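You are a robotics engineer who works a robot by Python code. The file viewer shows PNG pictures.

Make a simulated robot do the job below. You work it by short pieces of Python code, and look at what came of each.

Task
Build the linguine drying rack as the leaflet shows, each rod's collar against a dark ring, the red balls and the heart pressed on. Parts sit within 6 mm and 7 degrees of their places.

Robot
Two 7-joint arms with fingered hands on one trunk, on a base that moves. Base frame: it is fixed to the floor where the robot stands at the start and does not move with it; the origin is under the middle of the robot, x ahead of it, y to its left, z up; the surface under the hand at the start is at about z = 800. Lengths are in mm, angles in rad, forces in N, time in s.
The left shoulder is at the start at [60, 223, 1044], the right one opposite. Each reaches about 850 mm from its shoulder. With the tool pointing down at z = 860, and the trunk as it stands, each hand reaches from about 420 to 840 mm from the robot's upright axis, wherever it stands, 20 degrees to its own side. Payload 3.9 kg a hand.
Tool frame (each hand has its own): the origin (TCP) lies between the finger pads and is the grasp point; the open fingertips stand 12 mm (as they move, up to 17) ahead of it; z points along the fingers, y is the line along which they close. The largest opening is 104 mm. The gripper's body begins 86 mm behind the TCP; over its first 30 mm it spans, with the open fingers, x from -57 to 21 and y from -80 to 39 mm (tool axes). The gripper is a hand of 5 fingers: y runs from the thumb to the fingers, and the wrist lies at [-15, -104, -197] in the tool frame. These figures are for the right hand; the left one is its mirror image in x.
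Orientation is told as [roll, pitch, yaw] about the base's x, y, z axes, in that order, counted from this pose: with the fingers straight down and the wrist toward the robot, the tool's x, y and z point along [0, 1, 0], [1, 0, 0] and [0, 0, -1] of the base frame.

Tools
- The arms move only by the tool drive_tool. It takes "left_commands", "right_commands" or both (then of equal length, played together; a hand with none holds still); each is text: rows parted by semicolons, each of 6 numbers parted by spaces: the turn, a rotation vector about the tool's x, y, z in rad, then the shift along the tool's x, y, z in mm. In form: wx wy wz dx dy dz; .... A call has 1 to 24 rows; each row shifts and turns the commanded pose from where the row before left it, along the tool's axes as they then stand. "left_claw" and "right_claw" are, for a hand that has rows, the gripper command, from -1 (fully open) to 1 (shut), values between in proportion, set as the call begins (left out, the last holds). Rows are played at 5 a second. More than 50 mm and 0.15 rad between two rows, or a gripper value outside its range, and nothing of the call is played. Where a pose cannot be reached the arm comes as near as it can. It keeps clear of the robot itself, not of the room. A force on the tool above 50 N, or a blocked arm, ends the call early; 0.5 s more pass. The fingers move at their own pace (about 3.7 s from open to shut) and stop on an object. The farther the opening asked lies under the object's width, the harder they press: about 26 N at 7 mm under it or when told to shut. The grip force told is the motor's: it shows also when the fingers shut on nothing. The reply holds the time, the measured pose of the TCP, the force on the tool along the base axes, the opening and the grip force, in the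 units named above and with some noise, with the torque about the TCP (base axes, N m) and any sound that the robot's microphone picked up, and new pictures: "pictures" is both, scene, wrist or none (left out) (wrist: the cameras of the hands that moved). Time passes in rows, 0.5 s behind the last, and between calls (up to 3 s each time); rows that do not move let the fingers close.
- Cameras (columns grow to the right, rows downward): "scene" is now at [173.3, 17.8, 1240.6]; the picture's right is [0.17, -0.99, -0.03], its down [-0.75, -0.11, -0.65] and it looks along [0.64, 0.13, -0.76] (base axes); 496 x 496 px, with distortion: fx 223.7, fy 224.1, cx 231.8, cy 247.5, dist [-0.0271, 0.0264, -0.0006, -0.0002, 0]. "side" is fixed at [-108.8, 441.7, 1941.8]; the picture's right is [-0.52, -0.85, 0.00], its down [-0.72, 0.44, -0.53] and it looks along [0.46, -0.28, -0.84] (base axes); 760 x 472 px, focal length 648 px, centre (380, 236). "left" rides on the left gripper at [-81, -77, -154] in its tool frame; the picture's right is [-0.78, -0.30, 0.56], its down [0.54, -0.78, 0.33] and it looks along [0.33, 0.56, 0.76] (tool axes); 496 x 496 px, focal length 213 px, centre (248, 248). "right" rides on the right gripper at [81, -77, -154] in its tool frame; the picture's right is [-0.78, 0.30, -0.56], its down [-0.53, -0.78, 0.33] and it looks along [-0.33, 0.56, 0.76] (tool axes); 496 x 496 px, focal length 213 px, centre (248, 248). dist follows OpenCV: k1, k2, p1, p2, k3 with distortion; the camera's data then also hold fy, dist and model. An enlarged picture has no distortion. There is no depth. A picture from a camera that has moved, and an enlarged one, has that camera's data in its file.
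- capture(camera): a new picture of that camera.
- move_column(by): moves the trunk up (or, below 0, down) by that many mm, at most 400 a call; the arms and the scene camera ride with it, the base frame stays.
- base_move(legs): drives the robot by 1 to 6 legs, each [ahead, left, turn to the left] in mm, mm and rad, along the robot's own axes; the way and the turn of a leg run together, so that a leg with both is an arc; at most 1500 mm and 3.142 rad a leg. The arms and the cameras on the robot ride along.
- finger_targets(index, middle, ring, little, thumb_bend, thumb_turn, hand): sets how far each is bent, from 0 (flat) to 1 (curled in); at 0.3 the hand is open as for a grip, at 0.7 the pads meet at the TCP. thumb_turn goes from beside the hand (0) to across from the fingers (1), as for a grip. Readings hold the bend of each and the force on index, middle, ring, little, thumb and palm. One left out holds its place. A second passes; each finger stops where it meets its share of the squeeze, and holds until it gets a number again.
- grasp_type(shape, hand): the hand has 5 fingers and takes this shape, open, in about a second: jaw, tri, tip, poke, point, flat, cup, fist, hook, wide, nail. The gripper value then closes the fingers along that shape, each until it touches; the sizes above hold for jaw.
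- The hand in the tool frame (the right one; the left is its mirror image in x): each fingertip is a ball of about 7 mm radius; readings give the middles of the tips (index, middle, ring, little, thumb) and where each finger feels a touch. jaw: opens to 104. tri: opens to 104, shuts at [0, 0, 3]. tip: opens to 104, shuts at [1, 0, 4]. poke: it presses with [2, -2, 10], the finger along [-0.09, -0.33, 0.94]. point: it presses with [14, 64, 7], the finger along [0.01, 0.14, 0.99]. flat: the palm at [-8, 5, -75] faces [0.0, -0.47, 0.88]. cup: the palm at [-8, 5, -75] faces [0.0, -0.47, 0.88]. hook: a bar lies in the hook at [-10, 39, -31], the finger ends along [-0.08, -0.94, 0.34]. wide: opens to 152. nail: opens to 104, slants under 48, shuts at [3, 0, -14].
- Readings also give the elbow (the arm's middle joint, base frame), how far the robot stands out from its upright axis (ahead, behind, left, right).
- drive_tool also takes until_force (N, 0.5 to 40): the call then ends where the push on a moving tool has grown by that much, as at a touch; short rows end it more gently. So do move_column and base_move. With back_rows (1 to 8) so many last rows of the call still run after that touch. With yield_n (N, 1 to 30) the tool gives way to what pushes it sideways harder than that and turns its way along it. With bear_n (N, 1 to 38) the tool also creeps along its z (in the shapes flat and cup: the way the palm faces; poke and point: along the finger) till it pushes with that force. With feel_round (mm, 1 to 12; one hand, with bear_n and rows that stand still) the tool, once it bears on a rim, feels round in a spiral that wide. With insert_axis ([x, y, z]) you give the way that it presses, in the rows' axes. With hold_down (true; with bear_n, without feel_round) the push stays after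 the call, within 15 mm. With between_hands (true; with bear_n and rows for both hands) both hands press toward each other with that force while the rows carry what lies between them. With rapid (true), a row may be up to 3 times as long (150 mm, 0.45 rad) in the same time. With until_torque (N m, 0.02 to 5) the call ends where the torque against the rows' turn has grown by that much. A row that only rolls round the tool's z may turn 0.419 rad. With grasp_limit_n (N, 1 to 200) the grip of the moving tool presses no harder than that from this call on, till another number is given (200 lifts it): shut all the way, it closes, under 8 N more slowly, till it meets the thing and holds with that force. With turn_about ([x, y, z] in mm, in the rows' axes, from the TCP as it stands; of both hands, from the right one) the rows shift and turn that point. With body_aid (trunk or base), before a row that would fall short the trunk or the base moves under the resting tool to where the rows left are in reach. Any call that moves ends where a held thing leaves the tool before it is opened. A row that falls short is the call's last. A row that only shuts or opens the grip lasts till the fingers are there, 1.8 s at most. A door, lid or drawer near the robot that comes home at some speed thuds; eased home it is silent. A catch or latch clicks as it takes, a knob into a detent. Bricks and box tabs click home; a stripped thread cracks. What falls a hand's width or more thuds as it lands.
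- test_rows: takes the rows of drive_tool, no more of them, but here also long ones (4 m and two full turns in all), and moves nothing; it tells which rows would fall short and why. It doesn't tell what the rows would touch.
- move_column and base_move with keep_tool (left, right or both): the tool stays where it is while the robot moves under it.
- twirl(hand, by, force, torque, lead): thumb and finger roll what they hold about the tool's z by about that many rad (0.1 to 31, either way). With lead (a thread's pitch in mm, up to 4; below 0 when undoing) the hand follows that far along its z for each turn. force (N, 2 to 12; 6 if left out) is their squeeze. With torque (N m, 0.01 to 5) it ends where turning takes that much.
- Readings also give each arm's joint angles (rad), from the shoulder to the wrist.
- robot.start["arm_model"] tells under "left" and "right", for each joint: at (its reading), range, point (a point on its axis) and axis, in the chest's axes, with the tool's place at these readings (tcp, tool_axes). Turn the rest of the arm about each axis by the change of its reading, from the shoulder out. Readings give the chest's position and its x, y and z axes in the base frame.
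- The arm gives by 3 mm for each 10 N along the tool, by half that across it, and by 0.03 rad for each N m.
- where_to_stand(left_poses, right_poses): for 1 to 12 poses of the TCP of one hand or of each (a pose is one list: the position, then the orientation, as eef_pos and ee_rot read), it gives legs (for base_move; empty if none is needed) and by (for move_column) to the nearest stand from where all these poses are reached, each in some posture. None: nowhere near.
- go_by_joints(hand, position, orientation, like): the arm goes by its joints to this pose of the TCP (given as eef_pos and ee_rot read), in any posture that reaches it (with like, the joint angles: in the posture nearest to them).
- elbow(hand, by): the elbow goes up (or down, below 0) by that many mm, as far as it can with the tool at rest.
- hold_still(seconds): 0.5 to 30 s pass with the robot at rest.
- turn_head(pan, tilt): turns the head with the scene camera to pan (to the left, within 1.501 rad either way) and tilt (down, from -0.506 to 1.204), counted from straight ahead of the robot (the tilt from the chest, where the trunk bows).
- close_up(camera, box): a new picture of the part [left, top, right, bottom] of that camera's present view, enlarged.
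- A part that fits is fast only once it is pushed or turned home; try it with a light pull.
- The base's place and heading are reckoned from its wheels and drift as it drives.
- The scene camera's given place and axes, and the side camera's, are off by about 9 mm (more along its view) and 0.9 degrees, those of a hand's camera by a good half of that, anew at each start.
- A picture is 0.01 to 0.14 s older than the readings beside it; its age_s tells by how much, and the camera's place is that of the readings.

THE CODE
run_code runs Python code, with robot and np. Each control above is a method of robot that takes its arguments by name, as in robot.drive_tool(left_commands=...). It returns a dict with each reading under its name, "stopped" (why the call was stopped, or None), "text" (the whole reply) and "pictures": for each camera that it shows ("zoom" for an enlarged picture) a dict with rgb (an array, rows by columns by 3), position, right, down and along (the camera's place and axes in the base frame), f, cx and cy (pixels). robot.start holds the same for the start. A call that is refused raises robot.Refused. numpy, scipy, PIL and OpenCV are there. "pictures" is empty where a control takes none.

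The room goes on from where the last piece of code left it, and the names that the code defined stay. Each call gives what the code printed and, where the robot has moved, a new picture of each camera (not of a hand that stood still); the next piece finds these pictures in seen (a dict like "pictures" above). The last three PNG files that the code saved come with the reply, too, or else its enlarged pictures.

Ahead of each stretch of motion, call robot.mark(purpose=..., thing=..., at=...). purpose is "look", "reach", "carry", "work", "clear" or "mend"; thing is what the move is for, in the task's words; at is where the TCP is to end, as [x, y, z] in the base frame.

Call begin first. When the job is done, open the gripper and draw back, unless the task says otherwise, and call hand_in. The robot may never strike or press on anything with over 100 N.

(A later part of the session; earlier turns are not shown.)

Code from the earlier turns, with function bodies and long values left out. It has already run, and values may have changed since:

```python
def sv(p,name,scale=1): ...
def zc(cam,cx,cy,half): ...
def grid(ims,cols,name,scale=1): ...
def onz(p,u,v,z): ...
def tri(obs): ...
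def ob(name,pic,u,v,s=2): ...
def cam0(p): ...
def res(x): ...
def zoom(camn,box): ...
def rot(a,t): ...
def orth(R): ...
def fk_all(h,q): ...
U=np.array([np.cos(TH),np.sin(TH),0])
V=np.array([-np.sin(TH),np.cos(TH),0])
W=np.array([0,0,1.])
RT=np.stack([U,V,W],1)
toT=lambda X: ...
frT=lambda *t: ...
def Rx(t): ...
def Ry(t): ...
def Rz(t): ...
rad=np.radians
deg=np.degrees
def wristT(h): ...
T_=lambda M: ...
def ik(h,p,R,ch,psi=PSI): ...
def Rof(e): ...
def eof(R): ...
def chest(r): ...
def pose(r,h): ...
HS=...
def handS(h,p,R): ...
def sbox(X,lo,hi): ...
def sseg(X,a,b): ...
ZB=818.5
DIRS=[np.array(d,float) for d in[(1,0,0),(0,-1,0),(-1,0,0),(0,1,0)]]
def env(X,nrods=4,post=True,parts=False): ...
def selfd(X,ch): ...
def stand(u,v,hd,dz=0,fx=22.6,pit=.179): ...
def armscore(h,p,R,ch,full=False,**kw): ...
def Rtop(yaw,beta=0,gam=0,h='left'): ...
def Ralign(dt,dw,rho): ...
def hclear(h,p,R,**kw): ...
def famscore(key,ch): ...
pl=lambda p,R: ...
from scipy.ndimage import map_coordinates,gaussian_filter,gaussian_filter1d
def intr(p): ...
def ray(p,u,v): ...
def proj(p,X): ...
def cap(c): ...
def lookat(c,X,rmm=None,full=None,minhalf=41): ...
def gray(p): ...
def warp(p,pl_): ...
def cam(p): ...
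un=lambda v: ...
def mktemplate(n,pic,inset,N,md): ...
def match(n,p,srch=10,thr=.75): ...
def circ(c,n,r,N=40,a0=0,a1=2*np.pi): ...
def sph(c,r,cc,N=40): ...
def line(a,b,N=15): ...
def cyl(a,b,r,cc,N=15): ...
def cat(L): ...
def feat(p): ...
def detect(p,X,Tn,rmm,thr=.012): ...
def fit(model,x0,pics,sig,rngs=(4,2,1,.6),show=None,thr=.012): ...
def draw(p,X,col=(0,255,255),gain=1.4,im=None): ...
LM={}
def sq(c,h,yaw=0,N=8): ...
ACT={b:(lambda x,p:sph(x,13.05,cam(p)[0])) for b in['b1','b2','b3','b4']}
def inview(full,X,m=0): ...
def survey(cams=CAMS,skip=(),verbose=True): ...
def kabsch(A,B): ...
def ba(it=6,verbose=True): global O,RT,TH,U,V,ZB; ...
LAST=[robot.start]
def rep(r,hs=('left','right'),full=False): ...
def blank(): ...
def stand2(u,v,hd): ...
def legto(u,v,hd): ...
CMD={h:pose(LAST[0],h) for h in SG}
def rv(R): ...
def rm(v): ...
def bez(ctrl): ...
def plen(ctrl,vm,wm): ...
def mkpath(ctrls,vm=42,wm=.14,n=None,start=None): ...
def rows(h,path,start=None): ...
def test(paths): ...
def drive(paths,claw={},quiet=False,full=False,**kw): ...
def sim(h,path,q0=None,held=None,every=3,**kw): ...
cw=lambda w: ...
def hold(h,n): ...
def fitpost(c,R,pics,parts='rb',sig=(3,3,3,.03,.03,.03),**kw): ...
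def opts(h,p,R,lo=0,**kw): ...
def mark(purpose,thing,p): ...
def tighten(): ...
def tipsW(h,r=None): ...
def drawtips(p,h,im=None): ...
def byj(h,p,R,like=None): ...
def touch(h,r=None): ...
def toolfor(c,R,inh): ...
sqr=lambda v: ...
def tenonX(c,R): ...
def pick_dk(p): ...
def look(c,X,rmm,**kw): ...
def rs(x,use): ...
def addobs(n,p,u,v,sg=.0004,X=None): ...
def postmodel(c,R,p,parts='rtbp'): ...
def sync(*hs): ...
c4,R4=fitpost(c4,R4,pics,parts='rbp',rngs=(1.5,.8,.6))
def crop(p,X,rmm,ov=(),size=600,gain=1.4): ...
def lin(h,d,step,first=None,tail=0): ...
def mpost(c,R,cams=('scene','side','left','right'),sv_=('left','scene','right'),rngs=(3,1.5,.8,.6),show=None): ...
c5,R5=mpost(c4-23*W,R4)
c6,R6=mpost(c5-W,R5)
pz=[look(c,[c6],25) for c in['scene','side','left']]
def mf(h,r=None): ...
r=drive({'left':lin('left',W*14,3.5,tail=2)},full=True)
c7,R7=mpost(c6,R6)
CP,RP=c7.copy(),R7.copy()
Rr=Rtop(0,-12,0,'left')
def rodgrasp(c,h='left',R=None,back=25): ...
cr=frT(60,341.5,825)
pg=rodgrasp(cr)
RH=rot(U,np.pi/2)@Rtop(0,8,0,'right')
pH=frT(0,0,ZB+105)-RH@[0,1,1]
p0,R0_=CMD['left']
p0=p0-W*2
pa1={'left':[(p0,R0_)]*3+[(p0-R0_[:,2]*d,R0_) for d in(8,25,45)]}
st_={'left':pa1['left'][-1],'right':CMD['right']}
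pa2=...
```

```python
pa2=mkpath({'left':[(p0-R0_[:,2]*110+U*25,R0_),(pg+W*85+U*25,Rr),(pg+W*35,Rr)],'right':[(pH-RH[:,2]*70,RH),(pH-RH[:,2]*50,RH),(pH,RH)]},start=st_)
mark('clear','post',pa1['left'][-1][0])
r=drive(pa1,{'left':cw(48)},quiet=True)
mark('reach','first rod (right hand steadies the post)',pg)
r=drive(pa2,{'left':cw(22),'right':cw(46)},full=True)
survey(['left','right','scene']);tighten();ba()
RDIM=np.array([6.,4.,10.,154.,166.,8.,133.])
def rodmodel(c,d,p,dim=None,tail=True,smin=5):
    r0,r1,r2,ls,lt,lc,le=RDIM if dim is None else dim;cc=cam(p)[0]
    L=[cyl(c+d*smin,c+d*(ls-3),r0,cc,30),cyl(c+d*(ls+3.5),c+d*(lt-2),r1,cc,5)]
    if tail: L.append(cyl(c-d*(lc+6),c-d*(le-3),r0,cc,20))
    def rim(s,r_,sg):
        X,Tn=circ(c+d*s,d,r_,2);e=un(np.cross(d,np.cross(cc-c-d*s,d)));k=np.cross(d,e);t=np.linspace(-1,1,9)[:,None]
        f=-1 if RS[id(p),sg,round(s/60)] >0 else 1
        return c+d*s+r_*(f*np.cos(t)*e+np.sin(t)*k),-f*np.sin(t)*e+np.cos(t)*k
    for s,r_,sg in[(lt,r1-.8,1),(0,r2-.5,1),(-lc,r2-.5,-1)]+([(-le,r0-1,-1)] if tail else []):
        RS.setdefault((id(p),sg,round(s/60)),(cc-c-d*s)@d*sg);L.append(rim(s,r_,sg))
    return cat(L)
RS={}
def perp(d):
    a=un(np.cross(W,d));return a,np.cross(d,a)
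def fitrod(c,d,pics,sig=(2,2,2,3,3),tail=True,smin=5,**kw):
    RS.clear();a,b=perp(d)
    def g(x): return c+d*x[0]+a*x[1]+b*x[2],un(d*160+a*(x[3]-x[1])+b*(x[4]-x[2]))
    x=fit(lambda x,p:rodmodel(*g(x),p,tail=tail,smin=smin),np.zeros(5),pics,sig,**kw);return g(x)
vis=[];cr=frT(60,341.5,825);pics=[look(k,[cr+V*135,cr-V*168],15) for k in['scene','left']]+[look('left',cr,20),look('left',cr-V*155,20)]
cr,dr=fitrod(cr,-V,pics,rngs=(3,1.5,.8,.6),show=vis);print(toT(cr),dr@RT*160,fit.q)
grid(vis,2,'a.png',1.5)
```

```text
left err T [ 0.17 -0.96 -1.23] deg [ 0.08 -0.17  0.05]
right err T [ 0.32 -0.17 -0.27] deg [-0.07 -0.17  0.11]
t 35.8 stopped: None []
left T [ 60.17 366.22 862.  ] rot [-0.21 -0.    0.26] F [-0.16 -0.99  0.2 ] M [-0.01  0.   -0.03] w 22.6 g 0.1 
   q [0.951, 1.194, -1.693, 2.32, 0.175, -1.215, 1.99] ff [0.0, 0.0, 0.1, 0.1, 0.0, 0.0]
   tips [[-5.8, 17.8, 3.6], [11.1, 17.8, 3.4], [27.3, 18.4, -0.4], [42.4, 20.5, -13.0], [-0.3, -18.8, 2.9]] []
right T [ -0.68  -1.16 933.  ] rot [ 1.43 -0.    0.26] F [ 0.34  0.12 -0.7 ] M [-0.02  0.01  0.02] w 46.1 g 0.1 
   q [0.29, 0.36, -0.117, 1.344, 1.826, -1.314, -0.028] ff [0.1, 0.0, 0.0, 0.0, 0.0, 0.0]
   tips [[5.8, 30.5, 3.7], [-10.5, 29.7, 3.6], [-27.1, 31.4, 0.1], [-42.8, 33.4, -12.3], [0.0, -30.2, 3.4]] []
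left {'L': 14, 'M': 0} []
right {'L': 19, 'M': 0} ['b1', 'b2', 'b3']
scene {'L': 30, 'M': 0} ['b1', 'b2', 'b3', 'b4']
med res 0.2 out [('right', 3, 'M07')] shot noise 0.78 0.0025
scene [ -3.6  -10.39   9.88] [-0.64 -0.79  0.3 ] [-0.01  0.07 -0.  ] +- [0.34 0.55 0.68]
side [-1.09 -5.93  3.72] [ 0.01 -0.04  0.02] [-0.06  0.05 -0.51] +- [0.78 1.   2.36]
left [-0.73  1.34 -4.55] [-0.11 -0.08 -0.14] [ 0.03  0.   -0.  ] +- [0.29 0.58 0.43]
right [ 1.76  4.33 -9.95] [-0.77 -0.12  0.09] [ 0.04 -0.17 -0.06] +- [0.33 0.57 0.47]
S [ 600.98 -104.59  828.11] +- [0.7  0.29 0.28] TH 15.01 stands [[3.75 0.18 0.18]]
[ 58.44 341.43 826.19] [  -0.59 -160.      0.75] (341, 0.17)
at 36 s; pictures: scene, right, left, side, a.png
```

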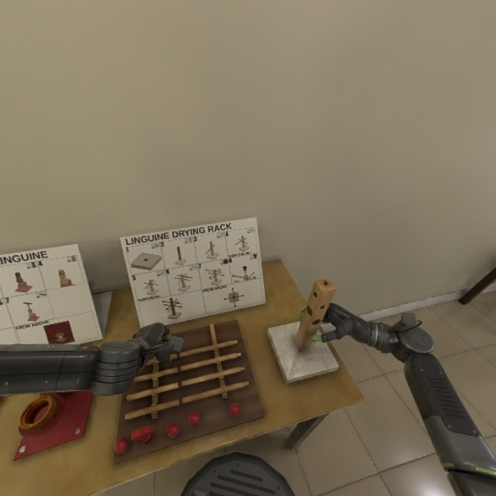

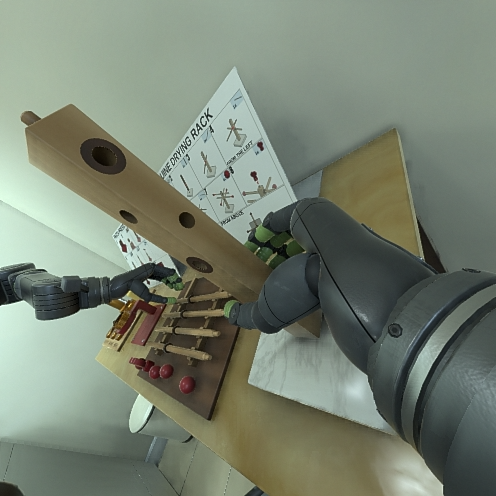

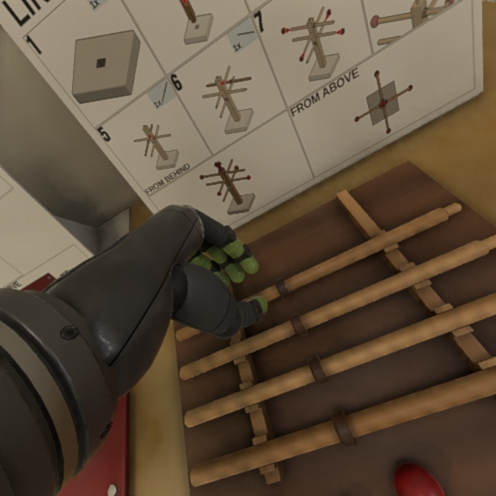

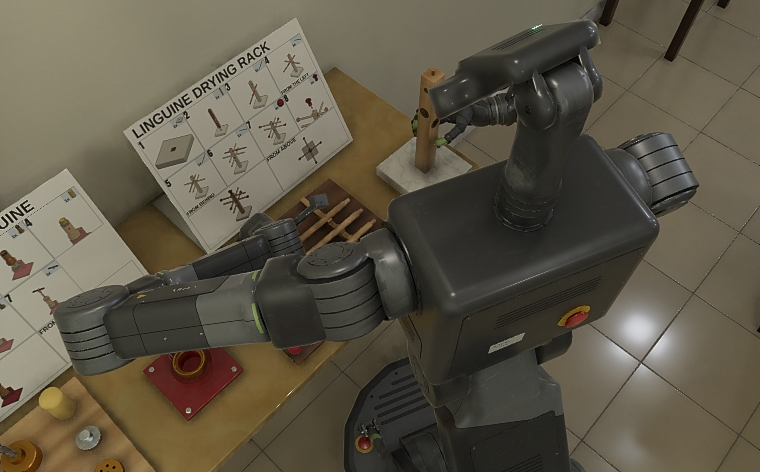

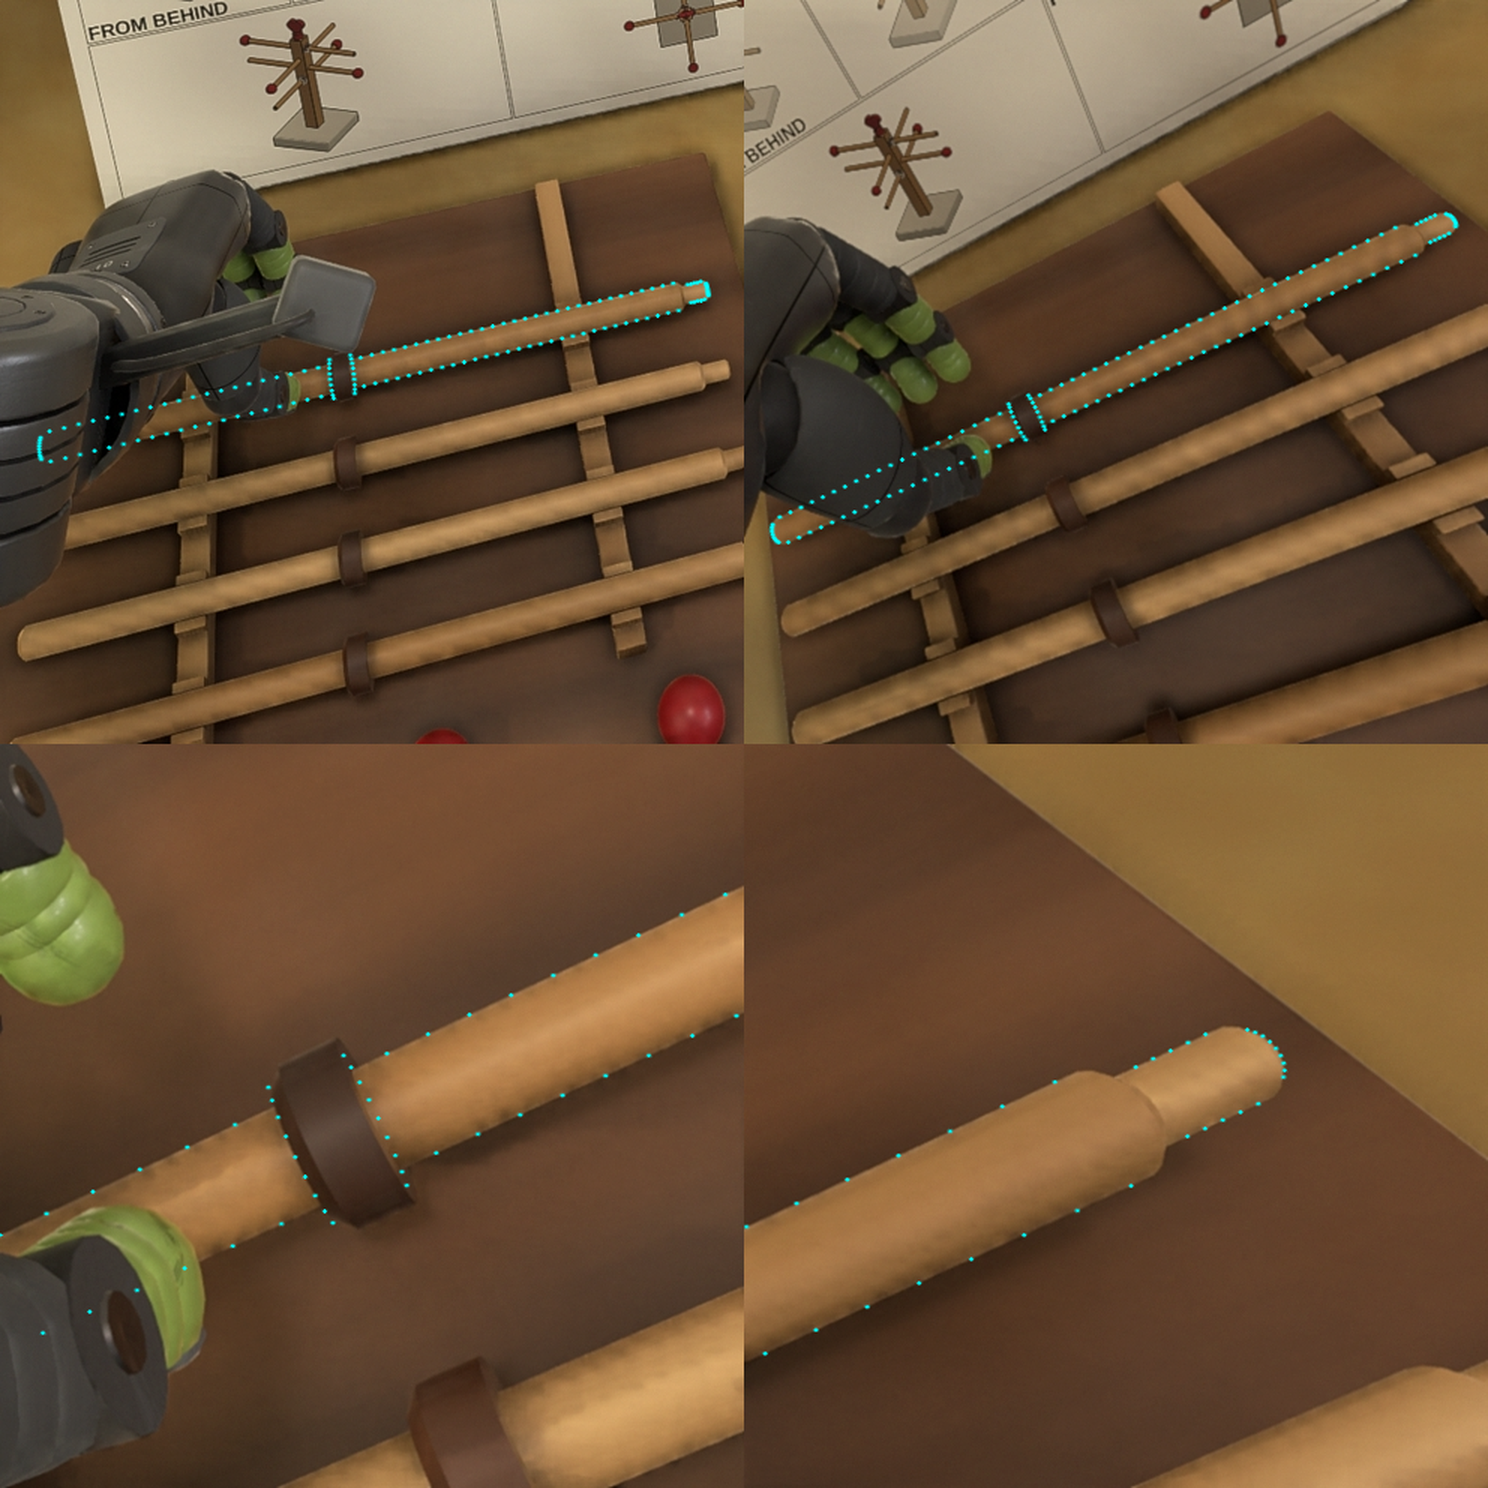

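```python
RDIM[5]=7.3;RDIM[6]=132.5
pg=rodgrasp(frT(58.6,341.4,826.1));sync('left')
mark('reach','first rod',pg)
r=drive(mkpath({'left':[(pg+W*15,Rr),(pg,Rr)]},vm=13),quiet=True);rep(r,['left'])
if not r['stopped'] and np.linalg.norm(r['left_force'])<3:
    r=drive({'left':hold('left',4),'right':hold('right',4)},{'left':1,'right':1},full=True);print(mf('left'),mf('right'))
survey(['left','right','scene'],verbose=False);tighten();ba(it=3,verbose=False)
vis=[];pics=[look(k,[cr+V*135,cr-V*168],15) for k in['scene','left']]+[look('right',[cr,cr-V*166],10),look('left',cr-V*155,20)]
cr,dr=fitrod(cr,-V,pics,rngs=(4,2,1,.6),tail=False,show=vis);print(toT(cr),dr@RT*160,fit.q)
grid(vis,2,'a.png',1.5)
```

```text
t 37.0 stopped: None []
left T [ 57.48 367.23 828.2 ] rot [-0.21  0.    0.26] F [-0.35  0.61  0.1 ] M [-0.01 -0.02  0.03] w 22.6 g 0.2 
   q [0.881, 1.157, -1.709, 2.241, 0.096, -1.166, 2.033] ff [0.1, 0.0, 0.0, 0.0, 0.0, 0.0]
left err T [-0.64  0.02 -0.93] deg [-0.03  0.17 -0.46]
right err T [ 1.91 -1.21  0.43] deg [-0.12 -0.57 -0.  ]
t 39.2 stopped: None []
left T [ 57.96 367.1  828.4 ] rot [-0.21  0.    0.25] F [2.38 1.54 2.8 ] M [ 0.01 -0.01 -0.22] w 4.5 g 25.8 
   q [0.881, 1.159, -1.709, 2.241, 0.094, -1.161, 2.03] ff [14.4, 5.7, 4.3, 4.1, 24.8, 0.1]
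   tips [[-5.8, 9.7, 4.1], [9.9, 10.6, 4.5], [28.2, 9.0, 0.8], [41.1, 10.1, -12.6], [0.5, -10.9, 2.1]] [('left_touch', [[-5.1, 5.0, 3.9], [9.5, 4.6, 1.9], [27.1, 5.2, -1.4], [44.8, 9.5, -6.2], [-0.1, -6.0, 2.8]])]
right T [  0.81  -2.09 933.7 ] rot [ 1.43 -0.01  0.26] F [ 1.11 -0.09 -0.1 ] M [-0.04 -0.18  0.02] w 22.8 g 25.7 
   q [0.29, 0.358, -0.115, 1.342, 1.827, -1.314, -0.035] ff [12.9, 7.3, 3.4, 2.8, 24.8, 0.0]
   tips [[5.6, 19.6, 4.1], [-10.5, 20.7, 4.4], [-26.9, 21.5, -0.2], [-42.9, 18.7, -12.0], [0.1, -21.0, 3.1]] [('right_touch', [[6.0, 15.8, 4.0], [-10.9, 16.6, 4.1], [-27.2, 16.1, 0.4], [-41.7, 15.5, -8.6], [0.7, -16.2, 2.6]])]
[1.71 0.19 1.17] [ 0.58 -0.34  0.04]
[ 55.96 341.48 830.56] [   1.36 -159.95   -3.64] (299, 0.14)
at 39 s; pictures: scene, right, left, side, a.png
```

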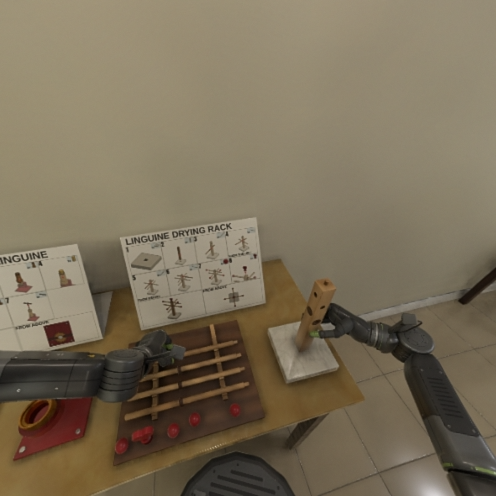

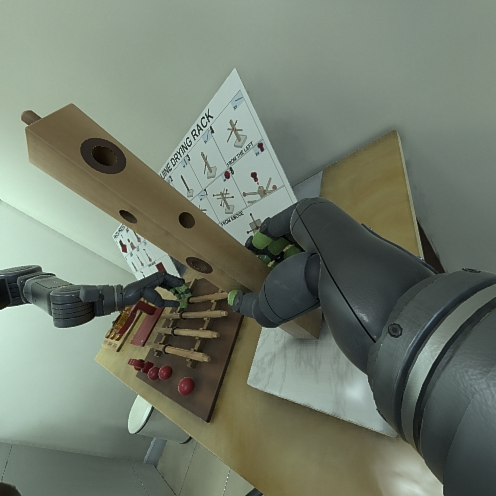

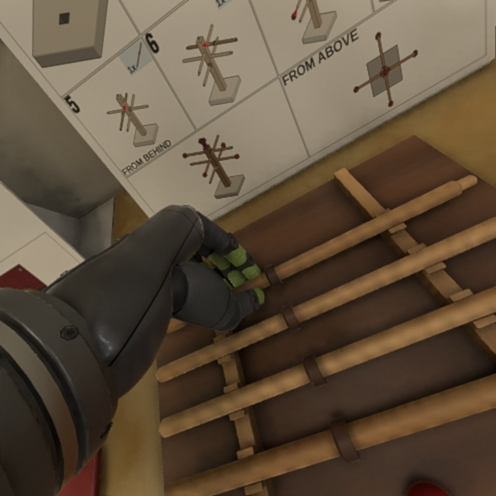

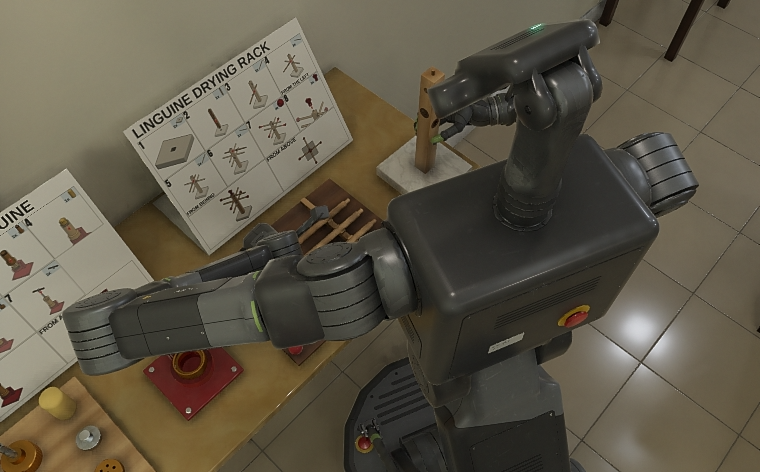

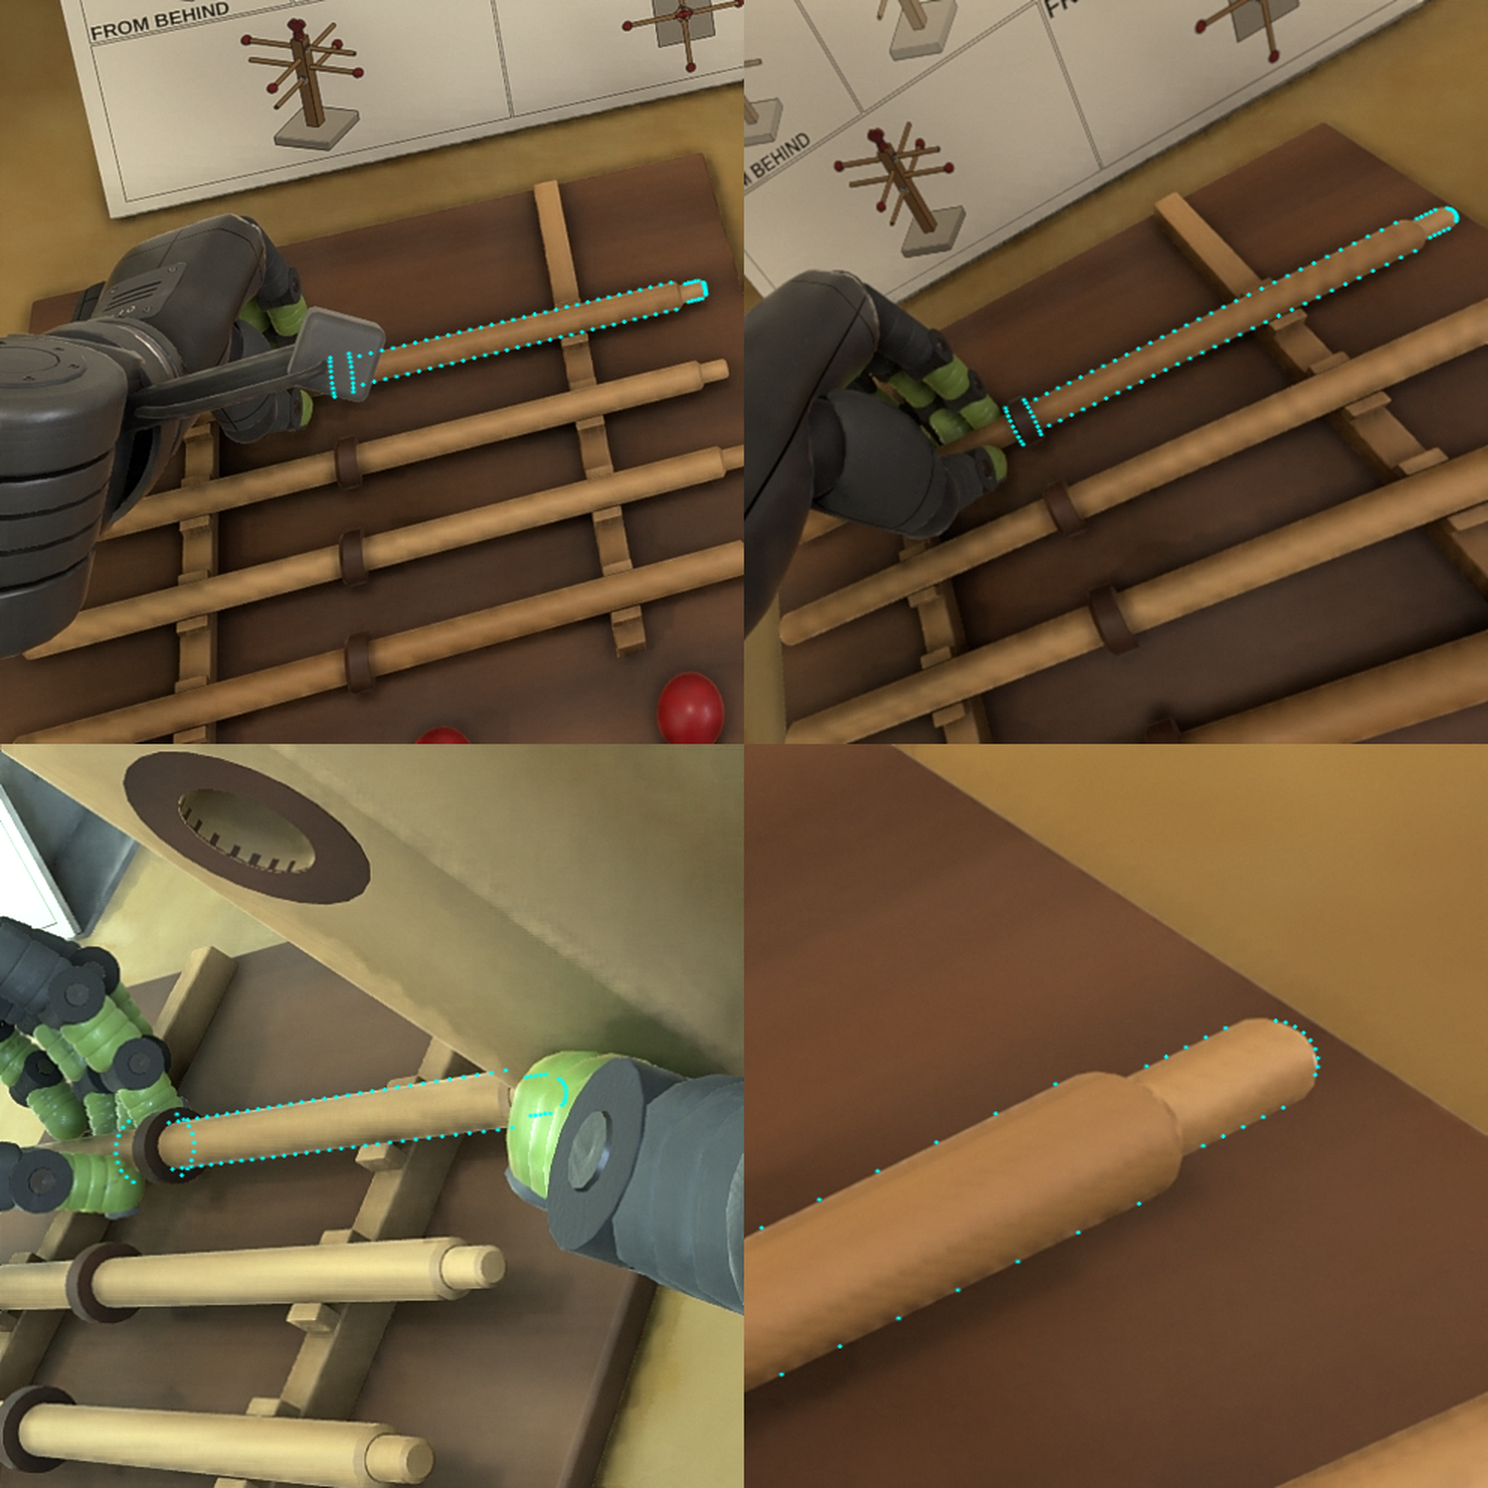

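```python
HS[-3,3]=45;HS[-4,3]=28;HS[-5,3]=28;HS[-2]=[84,-82,-161,22];HS[-1,3]=9
pt,Rt=pose(LAST[0],'left');RIN=((cr-pt)@Rt,Rt.T@dr);print(RIN)
def ringpos(i): return CP+RP@(-DIRS[i]*16.2+[0,0,150+30*i]),RP@DIRS[i]
def rodtool(i,gap,rho,rin=None):
    rin=rin or RIN;c,d=ringpos(i);R=Ralign(rin[1],un(d*[1,1,0]),rho);return c-d*(166+gap)-R@rin[0],R
for rho in(0,-25,-50):
    print('rho',rho);opts('left',*rodtool(0,20,rho),nrods=0);print('end');opts('left',*rodtool(0,-166,rho),lo=25,nrods=0)
print(toT(LAST[0]['right_elbow']))
```

```text
(array([-25.53,  -1.74,   3.24]), array([-0.97,  0.02,  0.23]))
rho 0
end
rho -25
end
0 90 [ 1.49 -0.21 -1.65  1.35  1.41 -1.77 -2.62] 29 [  -2.  270. 1215.]
1 90 [ 1.49 -0.21 -1.65  1.35 -1.74  1.77  0.52] 29 [  -2.  270. 1215.]
rho -50
0 60 [ 1.03 -0.33 -1.55  1.86  0.81 -1.92 -2.14] 11 [ -67.  259. 1088.]
0 75 [ 1.24 -0.33 -1.65  1.86  0.99 -1.75 -2.  ] 11 [ -44.  247. 1144.]
0 90 [ 1.46 -0.36 -1.74  1.86  1.15 -1.56 -1.9 ] 7 [ -36.  236. 1205.]
0 105 [ 1.67 -0.4  -1.83  1.86  1.29 -1.35 -1.82] 0 [ -45.  226. 1267.]
1 60 [ 1.03 -0.33 -1.55  1.86 -2.33  1.92  1.  ] 11 [ -67.  259. 1088.]
1 75 [ 1.24 -0.33 -1.65  1.86 -2.15  1.75  1.14] 11 [ -44.  247. 1144.]
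1 90 [ 1.46 -0.36 -1.74  1.86 -1.99  1.56  1.24] 7 [ -36.  236. 1205.]
1 105 [ 1.67 -0.4  -1.83  1.86 -1.85  1.35  1.32] 0 [ -45.  226. 1267.]
end
0 60 [ 1.08  0.01 -1.32  1.75  0.83 -1.76 -2.61] 36 [   5.  346. 1093.]
0 75 [ 1.27  0.05 -1.5   1.75  1.   -1.6  -2.48] 61 [  30.  346. 1148.]
0 90 [ 1.47  0.04 -1.68  1.75  1.16 -1.41 -2.38] 66 [  41.  340. 1206.]
0 105 [ 1.65  0.   -1.86  1.75  1.3  -1.22 -2.31] 61 [  37.  329. 1265.]
0 120 [ 1.83 -0.07 -2.03  1.75  1.44 -1.01 -2.26] 50 [  19.  312. 1319.]
0 135 [ 2.   -0.17 -2.19  1.75  1.59 -0.81 -2.25] 35 [ -12.  293. 1366.]
1 60 [ 1.08  0.01 -1.32  1.75 -2.31  1.76  0.54] 36 [   5.  346. 1093.]
1 75 [ 1.27  0.05 -1.5   1.75 -2.14  1.6   0.66] 61 [  30.  346. 1148.]
1 90 [ 1.47  0.04 -1.68  1.75 -1.98  1.41  0.76] 66 [  41.  340. 1206.]
1 105 [ 1.65  0.   -1.86  1.75 -1.84  1.22  0.83] 61 [  37.  329. 1265.]
1 120 [ 1.83 -0.07 -2.03  1.75 -1.71  1.01  0.88] 50 [  19.  312. 1319.]
1 135 [ 2.   -0.17 -2.19  1.75 -1.56  0.81  0.9 ] 35 [ -12.  293. 1366.]
[-382.65  -77.63  953.5 ]
at 39 s; pictures: none, as the robot has not moved
```

```python
def funpath(f,vm=40,wm=.14,n=None):
    ts=np.linspace(0,1,161);Ps=[f(t) for t in ts]
    S=np.r_[0,np.cumsum([max(np.linalg.norm(b[0]-a[0])/vm,np.linalg.norm(rv(a[1].T@b[1]))/wm)+1e-9 for a,b in zip(Ps,Ps[1:])])]
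    n=n or int(np.ceil(S[-1]+1.6));w=np.ones(n);w[0]=.5;w[-1]=.3;w[-2]=.65;s=np.cumsum(w)/w.sum()
    return [f(np.interp(x*S[-1],S,ts)) for x in s]
def bz(L,t):
    L=[np.asarray(x,float) for x in L]
    while len(L)>1: L=[a+(b-a)*t for a,b in zip(L,L[1:])]
    return L[0]
def turnpath(start,ctrl,end,yaw,ys=(0,0,.3,.7,1,1),ts=(0,0,0,.3,1,1),**kw):
    R0_=start[1];res_=rv((Rz(rad(yaw))@R0_).T@end[1])
    return funpath(lambda t:(bz([start[0]]+list(ctrl)+[end[0]],t),Rz(rad(yaw)*bz(ys,t))@R0_@rm(res_*bz(ts,t))),**kw)
heldrod=lambda rin:(np.linspace(rin[0]-rin[1]*133,rin[0]+rin[1]*163,30),6)
sync('left');tg=rodtool(0,20,-60)
pa={'left':turnpath(CMD['left'],[frT(58,367,960),frT(70,300,990),frT(-10,200,1000),frT(-235,90,980)],tg,-270,ys=(0,0,.35,.8,.93,1))}
sim('left',pa['left'],held=heldrod(RIN),nrods=0,every=2);test(pa)
```

```text
0 T [ 58. 366. 848.] q [ 0.94  1.18 -1.72  2.28  0.14 -1.17  2.  ] dq 0.06 arm 35 hand table 47 held table 46
2 T [ 58. 355. 901.] q [ 1.12  1.3  -1.72  2.36  0.37 -0.98  1.66] dq 0.18 arm 24 hand table 100 held press 85
4 T [ 55. 343. 925.] q [ 1.28  1.33 -1.77  2.32  0.65 -0.8   1.26] dq 0.21 arm 28 hand table 123 held press 116
6 T [ 51. 330. 940.] q [ 1.44  1.31 -1.84  2.26  1.02 -0.69  0.8 ] dq 0.24 arm 38 hand leaf 136 held leaf 120
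8 T [ 45. 317. 952.] q [ 1.54  1.24 -1.88  2.17  1.39 -0.69  0.33] dq 0.23 arm 51 hand leaf 147 held leaf 116
10 T [ 37. 303. 961.] q [ 1.59  1.13 -1.88  2.09  1.68 -0.77 -0.06] dq 0.18 arm 64 hand table 157 held leaf 118
12 T [ 27. 289. 968.] q [ 1.62  1.01 -1.87  2.01  1.85 -0.89 -0.34] dq 0.13 arm 76 hand table 163 held self 94
14 T [ 16. 274. 973.] q [ 1.63  0.88 -1.85  1.94  1.94 -1.02 -0.55] dq 0.10 arm 86 hand table 167 held self 80
16 T [  3. 258. 978.] q [ 1.63  0.74 -1.83  1.89  1.97 -1.15 -0.7 ] dq 0.07 arm 93 hand post 161 held self 84
18 T [-12. 242. 981.] q [ 1.64  0.6  -1.82  1.87  1.97 -1.26 -0.83] dq 0.07 arm 97 hand post 139 held self 105
20 T [-29. 224. 983.] q [ 1.64  0.47 -1.8   1.86  1.93 -1.35 -0.93] dq 0.07 arm 98 hand post 125 held post 103
22 T [-48. 205. 985.] q [ 1.64  0.33 -1.79  1.88  1.87 -1.42 -1.01] dq 0.07 arm 88 hand post 114 held post 79
24 T [-70. 185. 986.] q [ 1.64  0.2  -1.78  1.91  1.79 -1.48 -1.09] dq 0.06 arm 79 hand post 109 held post 87
26 T [-95. 163. 986.] q [ 1.64  0.08 -1.77  1.96  1.69 -1.52 -1.16] dq 0.06 arm 72 hand post 132 held post 125
28 T [-123.  138.  985.] q [ 1.64 -0.05 -1.77  2.01  1.57 -1.55 -1.22] dq 0.06 arm 53 hand post 140 held post 153
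30 T [-154.  110.  984.] q [ 1.63 -0.16 -1.78  2.05  1.42 -1.56 -1.29] dq 0.08 arm 36 hand post 148 held self 129
32 T [-188.   76.  981.] q [ 1.61 -0.26 -1.81  2.08  1.24 -1.54 -1.38] dq 0.09 arm 15 hand table 168 held self 102
33 T [-205.   55.  979.] q [ 1.6  -0.3  -1.83  2.07  1.15 -1.51 -1.45] dq 0.09 arm 2 hand table 169 held post 82
34 T [-221.   29.  977.] q [ 1.59 -0.33 -1.85  2.04  1.06 -1.46 -1.54] dq 0.09 arm -3 hand table 168 held post 38
35 T [-228.    8.  976.] q [ 1.58 -0.34 -1.85  2.    1.02 -1.41 -1.63] dq 0.09 arm 3 hand table 166 held post 18
36 T [-228.   -3.  975.] q [ 1.57 -0.34 -1.85  1.97  1.02 -1.38 -1.69] dq 0.06 arm 9 hand table 165 held post 18
every row is in reach
left fingertips at the last pose, as now bent (base frame): [[391.0, -164.0, 966.0], [376.0, -171.0, 963.0], [359.0, -177.0, 963.0], [341.0, -173.0, 967.0], [387.0, -175.0, 984.0]]
at 39 s; pictures: scene, side
```

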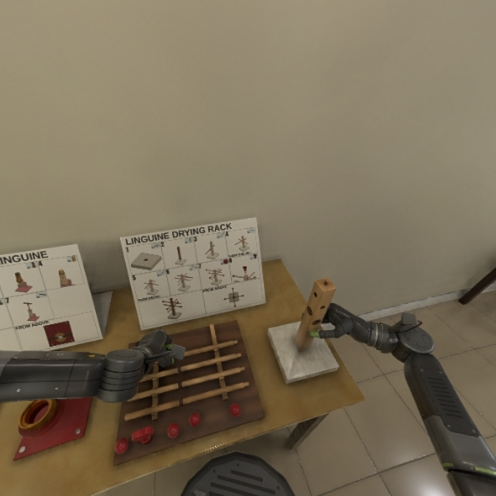

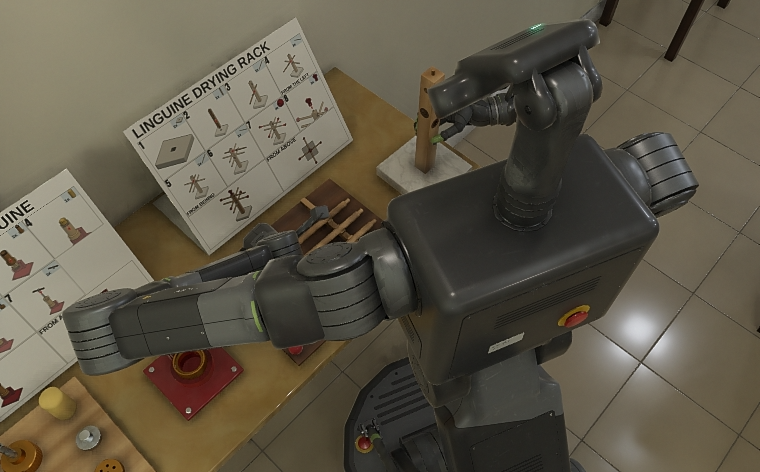

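```python
test({'left':pa['left'][1::2]+[tg,rodtool(0,-175,-60)]})
mark('carry','first rod',rodtool(0,-166,-60)[0])
r=drive(pa,full=True);rep(r,['right'])
def resurvey(cams=('left','right','scene')):
    survey(list(cams),verbose=False);tighten();ba(it=3,verbose=False)
def mrod(h,rin,cams=('scene','side','left','right'),rngs=(8,5,2.5,1,.6),sig=(2,2,2,8,8),show=None,smin=5):
    pt,Rt=pose(LAST[0],h);c,d=pt+Rt@rin[0],Rt@rin[1]
    if rngs[0]>4:
        c,d=fitrod(c,d,[look(h,[c,c+d*166],18)],sig=sig,rngs=rngs,tail=False);rngs=(4,2,1,.6)
    pics=[look(k,[c,c+d*166],15) for k in cams]
    c,d=fitrod(c,d,pics,sig=(2,2,2,5,5),rngs=rngs,tail=False,show=show,smin=smin)
    print('rod collar',toT(c),'dir*160',d@RT*160,fit.q);return c,d,((c-pt)@Rt,Rt.T@d)
resurvey();vis=[]
cr,dr,rin=mrod('left',RIN,show=vis);print(rin)
grid([sqr(v) for v in vis],2,'a.png',1.5)
```

```text
every row is in reach
left fingertips at the last pose, as now bent (base frame): [[578.0, -110.0, 967.0], [564.0, -117.0, 964.0], [546.0, -123.0, 964.0], [528.0, -119.0, 967.0], [574.0, -121.0, 984.0]]
left err T [ 1.2  -1.43  1.16] deg [0.05 0.17 0.63]
left err T [ 4.22 -0.69  0.48] deg [-0.01 -0.06  0.42]
t 48.9 stopped: None []
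left T [-224.     -3.55  975.4 ] rot [-0.26  1.04  1.81] F [-0.26  0.17 -0.3 ] M [0.02 0.03 0.  ] w 4.4 g 25.3 
   q [1.182, -0.26, -1.677, 1.976, 0.78, -1.705, -1.948] ff [15.7, 5.0, 2.4, 0.5, 23.4, 0.0]
   tips [[-6.2, 9.5, 4.9], [11.2, 9.6, 4.9], [27.0, 7.6, 0.5], [41.9, 7.5, -11.9], [-0.3, -10.0, 2.2]] [('left_touch', [[-5.8, 7.1, 4.8], [10.3, 4.9, 2.4], [26.4, 2.9, -2.5], [42.1, 3.3, -12.2], [0.6, -6.1, 2.0]])]
t 48.9 stopped: None []
right T [  0.62  -2.27 933.8 ] rot [ 1.43 -0.01  0.26] F [3.33 3.14 1.1 ] M [-0.08 -0.19 -0.01] w 23.1 g 25.9 
   q [0.29, 0.358, -0.119, 1.346, 1.827, -1.311, -0.031] ff [13.5, 7.7, 4.2, 2.6, 24.3, 0.0]
rod collar [-198.1    -4.01  977.98] dir*160 [159.94   3.92   1.7 ] (221, 0.29)
(array([-26.  ,  -2.11,   5.48]), array([-0.98,  0.01,  0.22]))
at 49 s; pictures: scene, left, side, a.png
```

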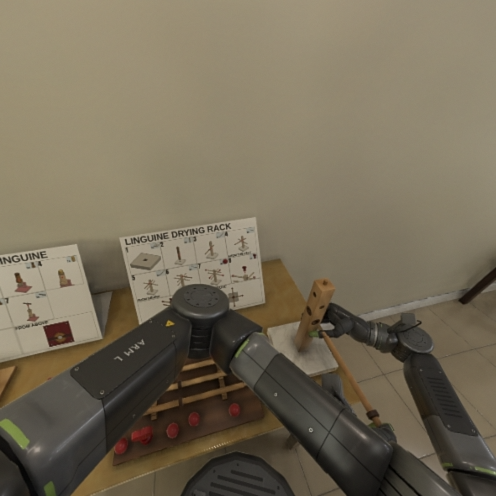

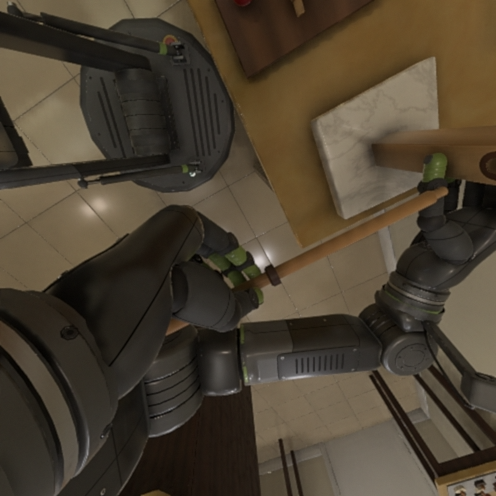

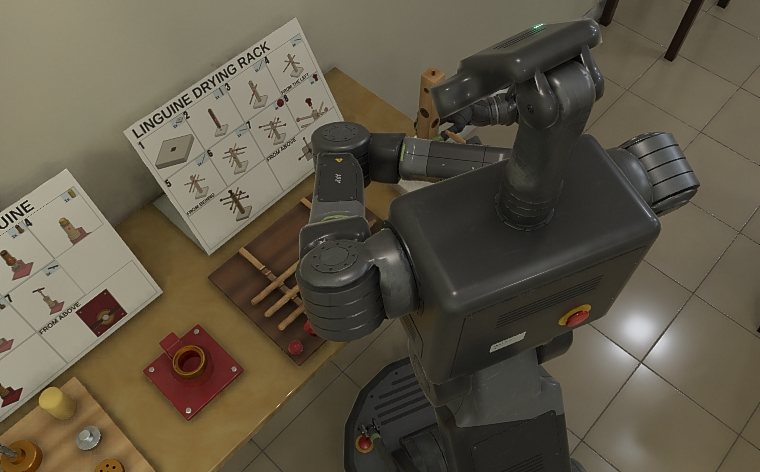

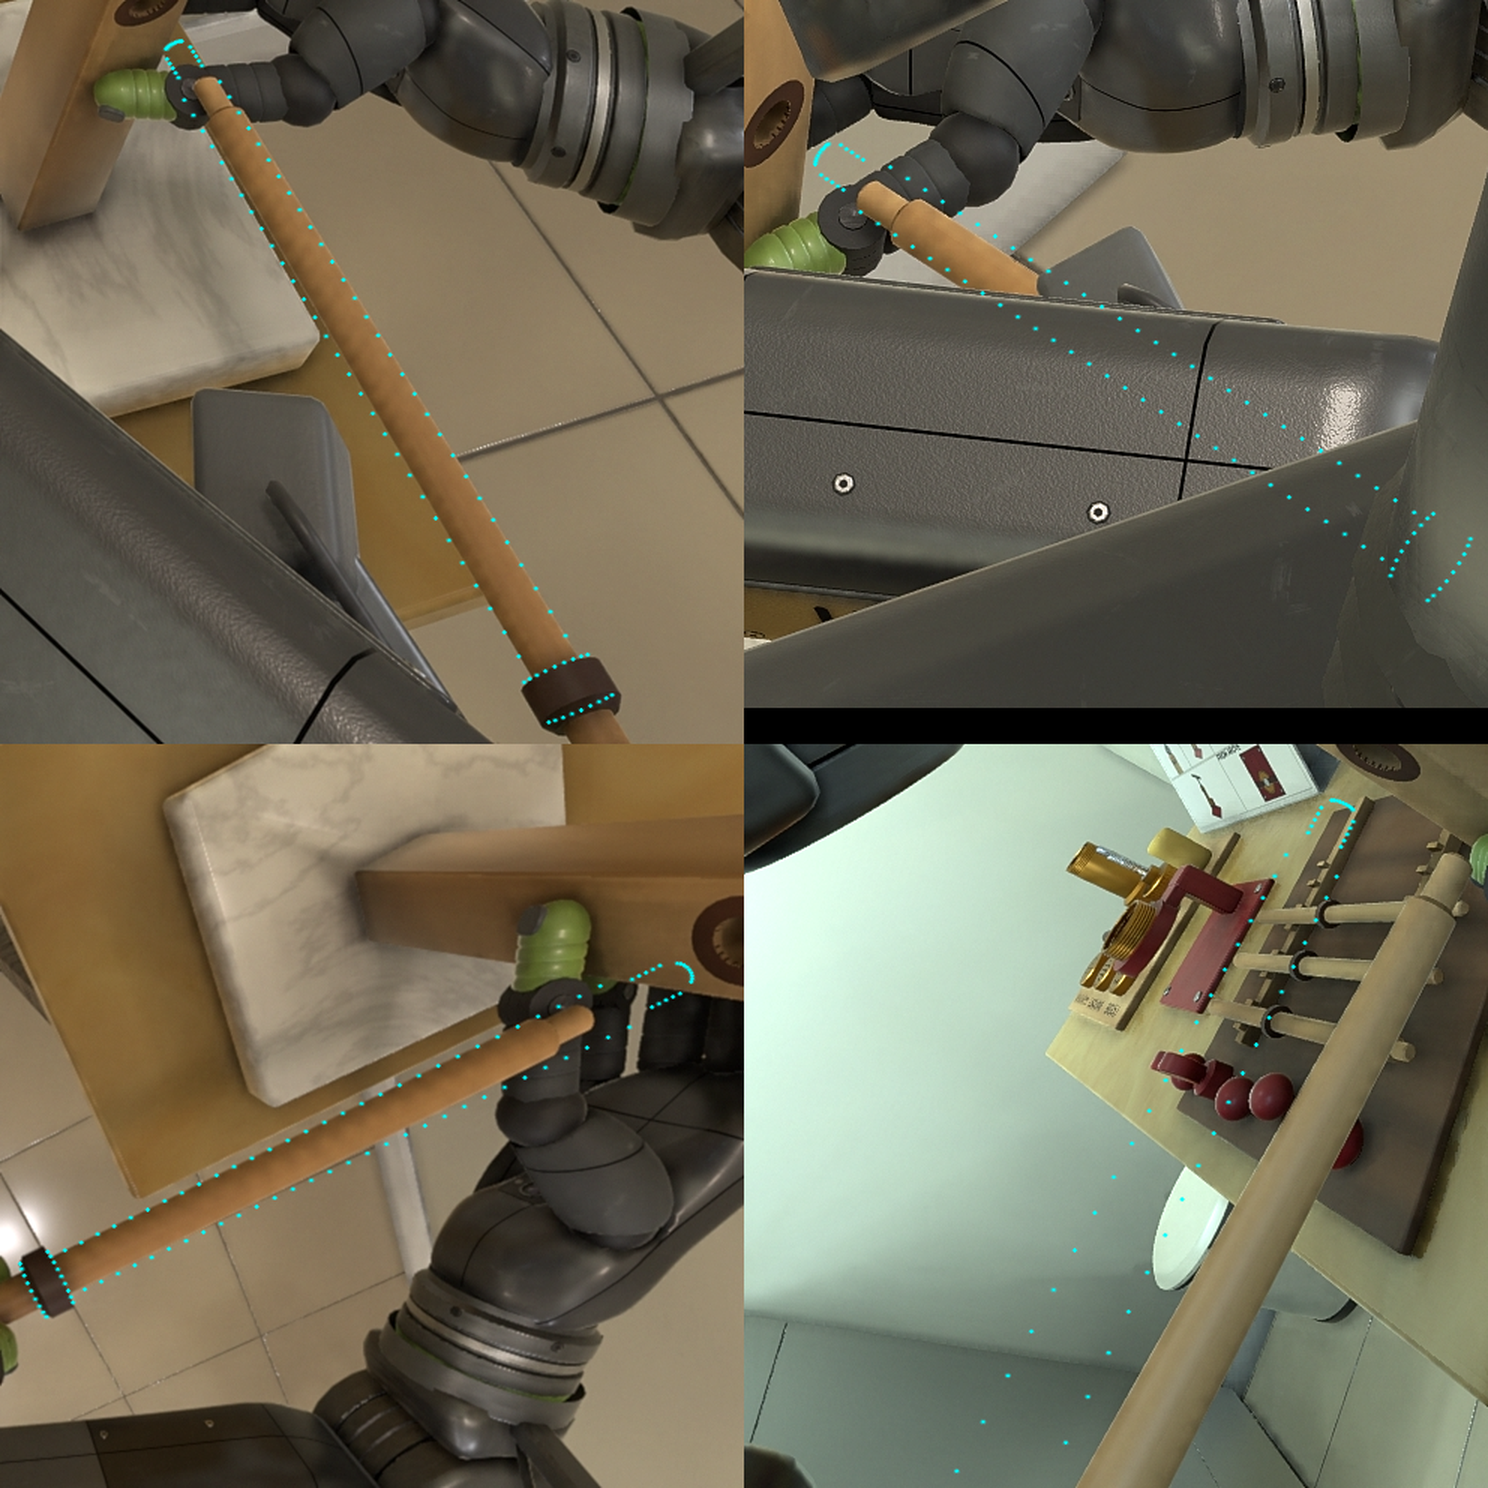

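```python
def gradim(p):
    if 'gx' not in p:
        F=feat(p);gx=gaussian_filter(F,(1.2,1.2,0),order=(0,1,0));gy=gaussian_filter(F,(1.2,1.2,0),order=(1,0,0))
        p['gx']=[gaussian_filter((a*b).sum(2),1.) for a,b in((gx,gx),(gx,gy),(gy,gy))]
    return p['gx']
def escore(p,X,Tn):
    uv=proj(p,X);t=proj(p,X+Tn*.1)-uv;t/=np.linalg.norm(t,axis=-1,keepdims=True);nx,ny=-t[...,1],t[...,0]
    a,b,c=[map_coordinates(g,[uv[...,1]-.5,uv[...,0]-.5],order=1) for g in gradim(p)]
    return np.minimum(np.sqrt(np.maximum(a*nx*nx+2*b*nx*ny+c*ny*ny,0)),.05)-np.minimum(np.sqrt(np.maximum(a*ny*ny-2*b*nx*ny+c*nx*nx,0)),.05)
def searchrod(c,d,pics,rng=45,step=1.25):
    a,b=perp(d);g=np.arange(-rng,rng+.1,step);A,B=np.meshgrid(g,g);D=d*160+A.reshape(-1,1)*a+B.reshape(-1,1)*b;D/=np.linalg.norm(D,axis=1)[:,None];best=(-1,)
    s=np.r_[np.linspace(30,150,14),158,161,164];rr=np.where(s>155,4,6.)
    for oa in(-2,0,2):
        for ob_ in(-2,0,2):
            C=c-d*25+D*25+a*oa+b*ob_;sc=0
            for p in pics:
                n=np.cross(D,cam(p)[0]-C);n/=np.linalg.norm(n,axis=1)[:,None];X=C[:,None]+D[:,None]*s[None,:,None]
                e=[escore(p,X+k*n[:,None]*rr[None,:,None],np.broadcast_to(D[:,None],X.shape)) for k in(1,-1)];sc=sc+(np.minimum(*e)+.2*(e[0]+e[1])).mean(1)
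            i=sc.argmax()
            if sc[i]>best[0]: best=(sc[i],C[i],D[i])
    return best[1:]
def mrod(h,rin,cams=('scene','side','left','right'),search=True,show=None,smin=5,cd=None):
    pt,Rt=pose(LAST[0],h);c,d=cd or (pt+Rt@rin[0],Rt@rin[1])
    if search: c,d=searchrod(c,d,[look(k,[c,c+d*166],35) for k in cams])
    pics=[look(k,[c,c+d*166],15) for k in cams]
    c,d=fitrod(c,d,pics,sig=(2,2,2,5,5),rngs=(3,1.5,.8,.6),tail=False,show=show,smin=smin)
    print('rod collar',toT(c),'dir*160',d@RT*160,fit.q);return c,d,((c-pt)@Rt,Rt.T@d)
vis=[];cr,dr,rin=mrod('left',RIN,show=vis);print(rin)
CP,RP=mpost(CP,RP,sv_=())
grid([sqr(v) for v in vis],2,'a.png',1.5)
```

```text
rod collar [-198.46   -8.02  971.05] dir*160 [158.96  -8.06 -16.36] (297, 0.2)
(array([-23.91,   1.84,  12.13]), array([-0.94,  0.07,  0.33]))
post [ 0.15 -0.16 -0.32] [-0.06 -0.1   0.35] (600, 0.12)
at 49 s; pictures: a.png
```

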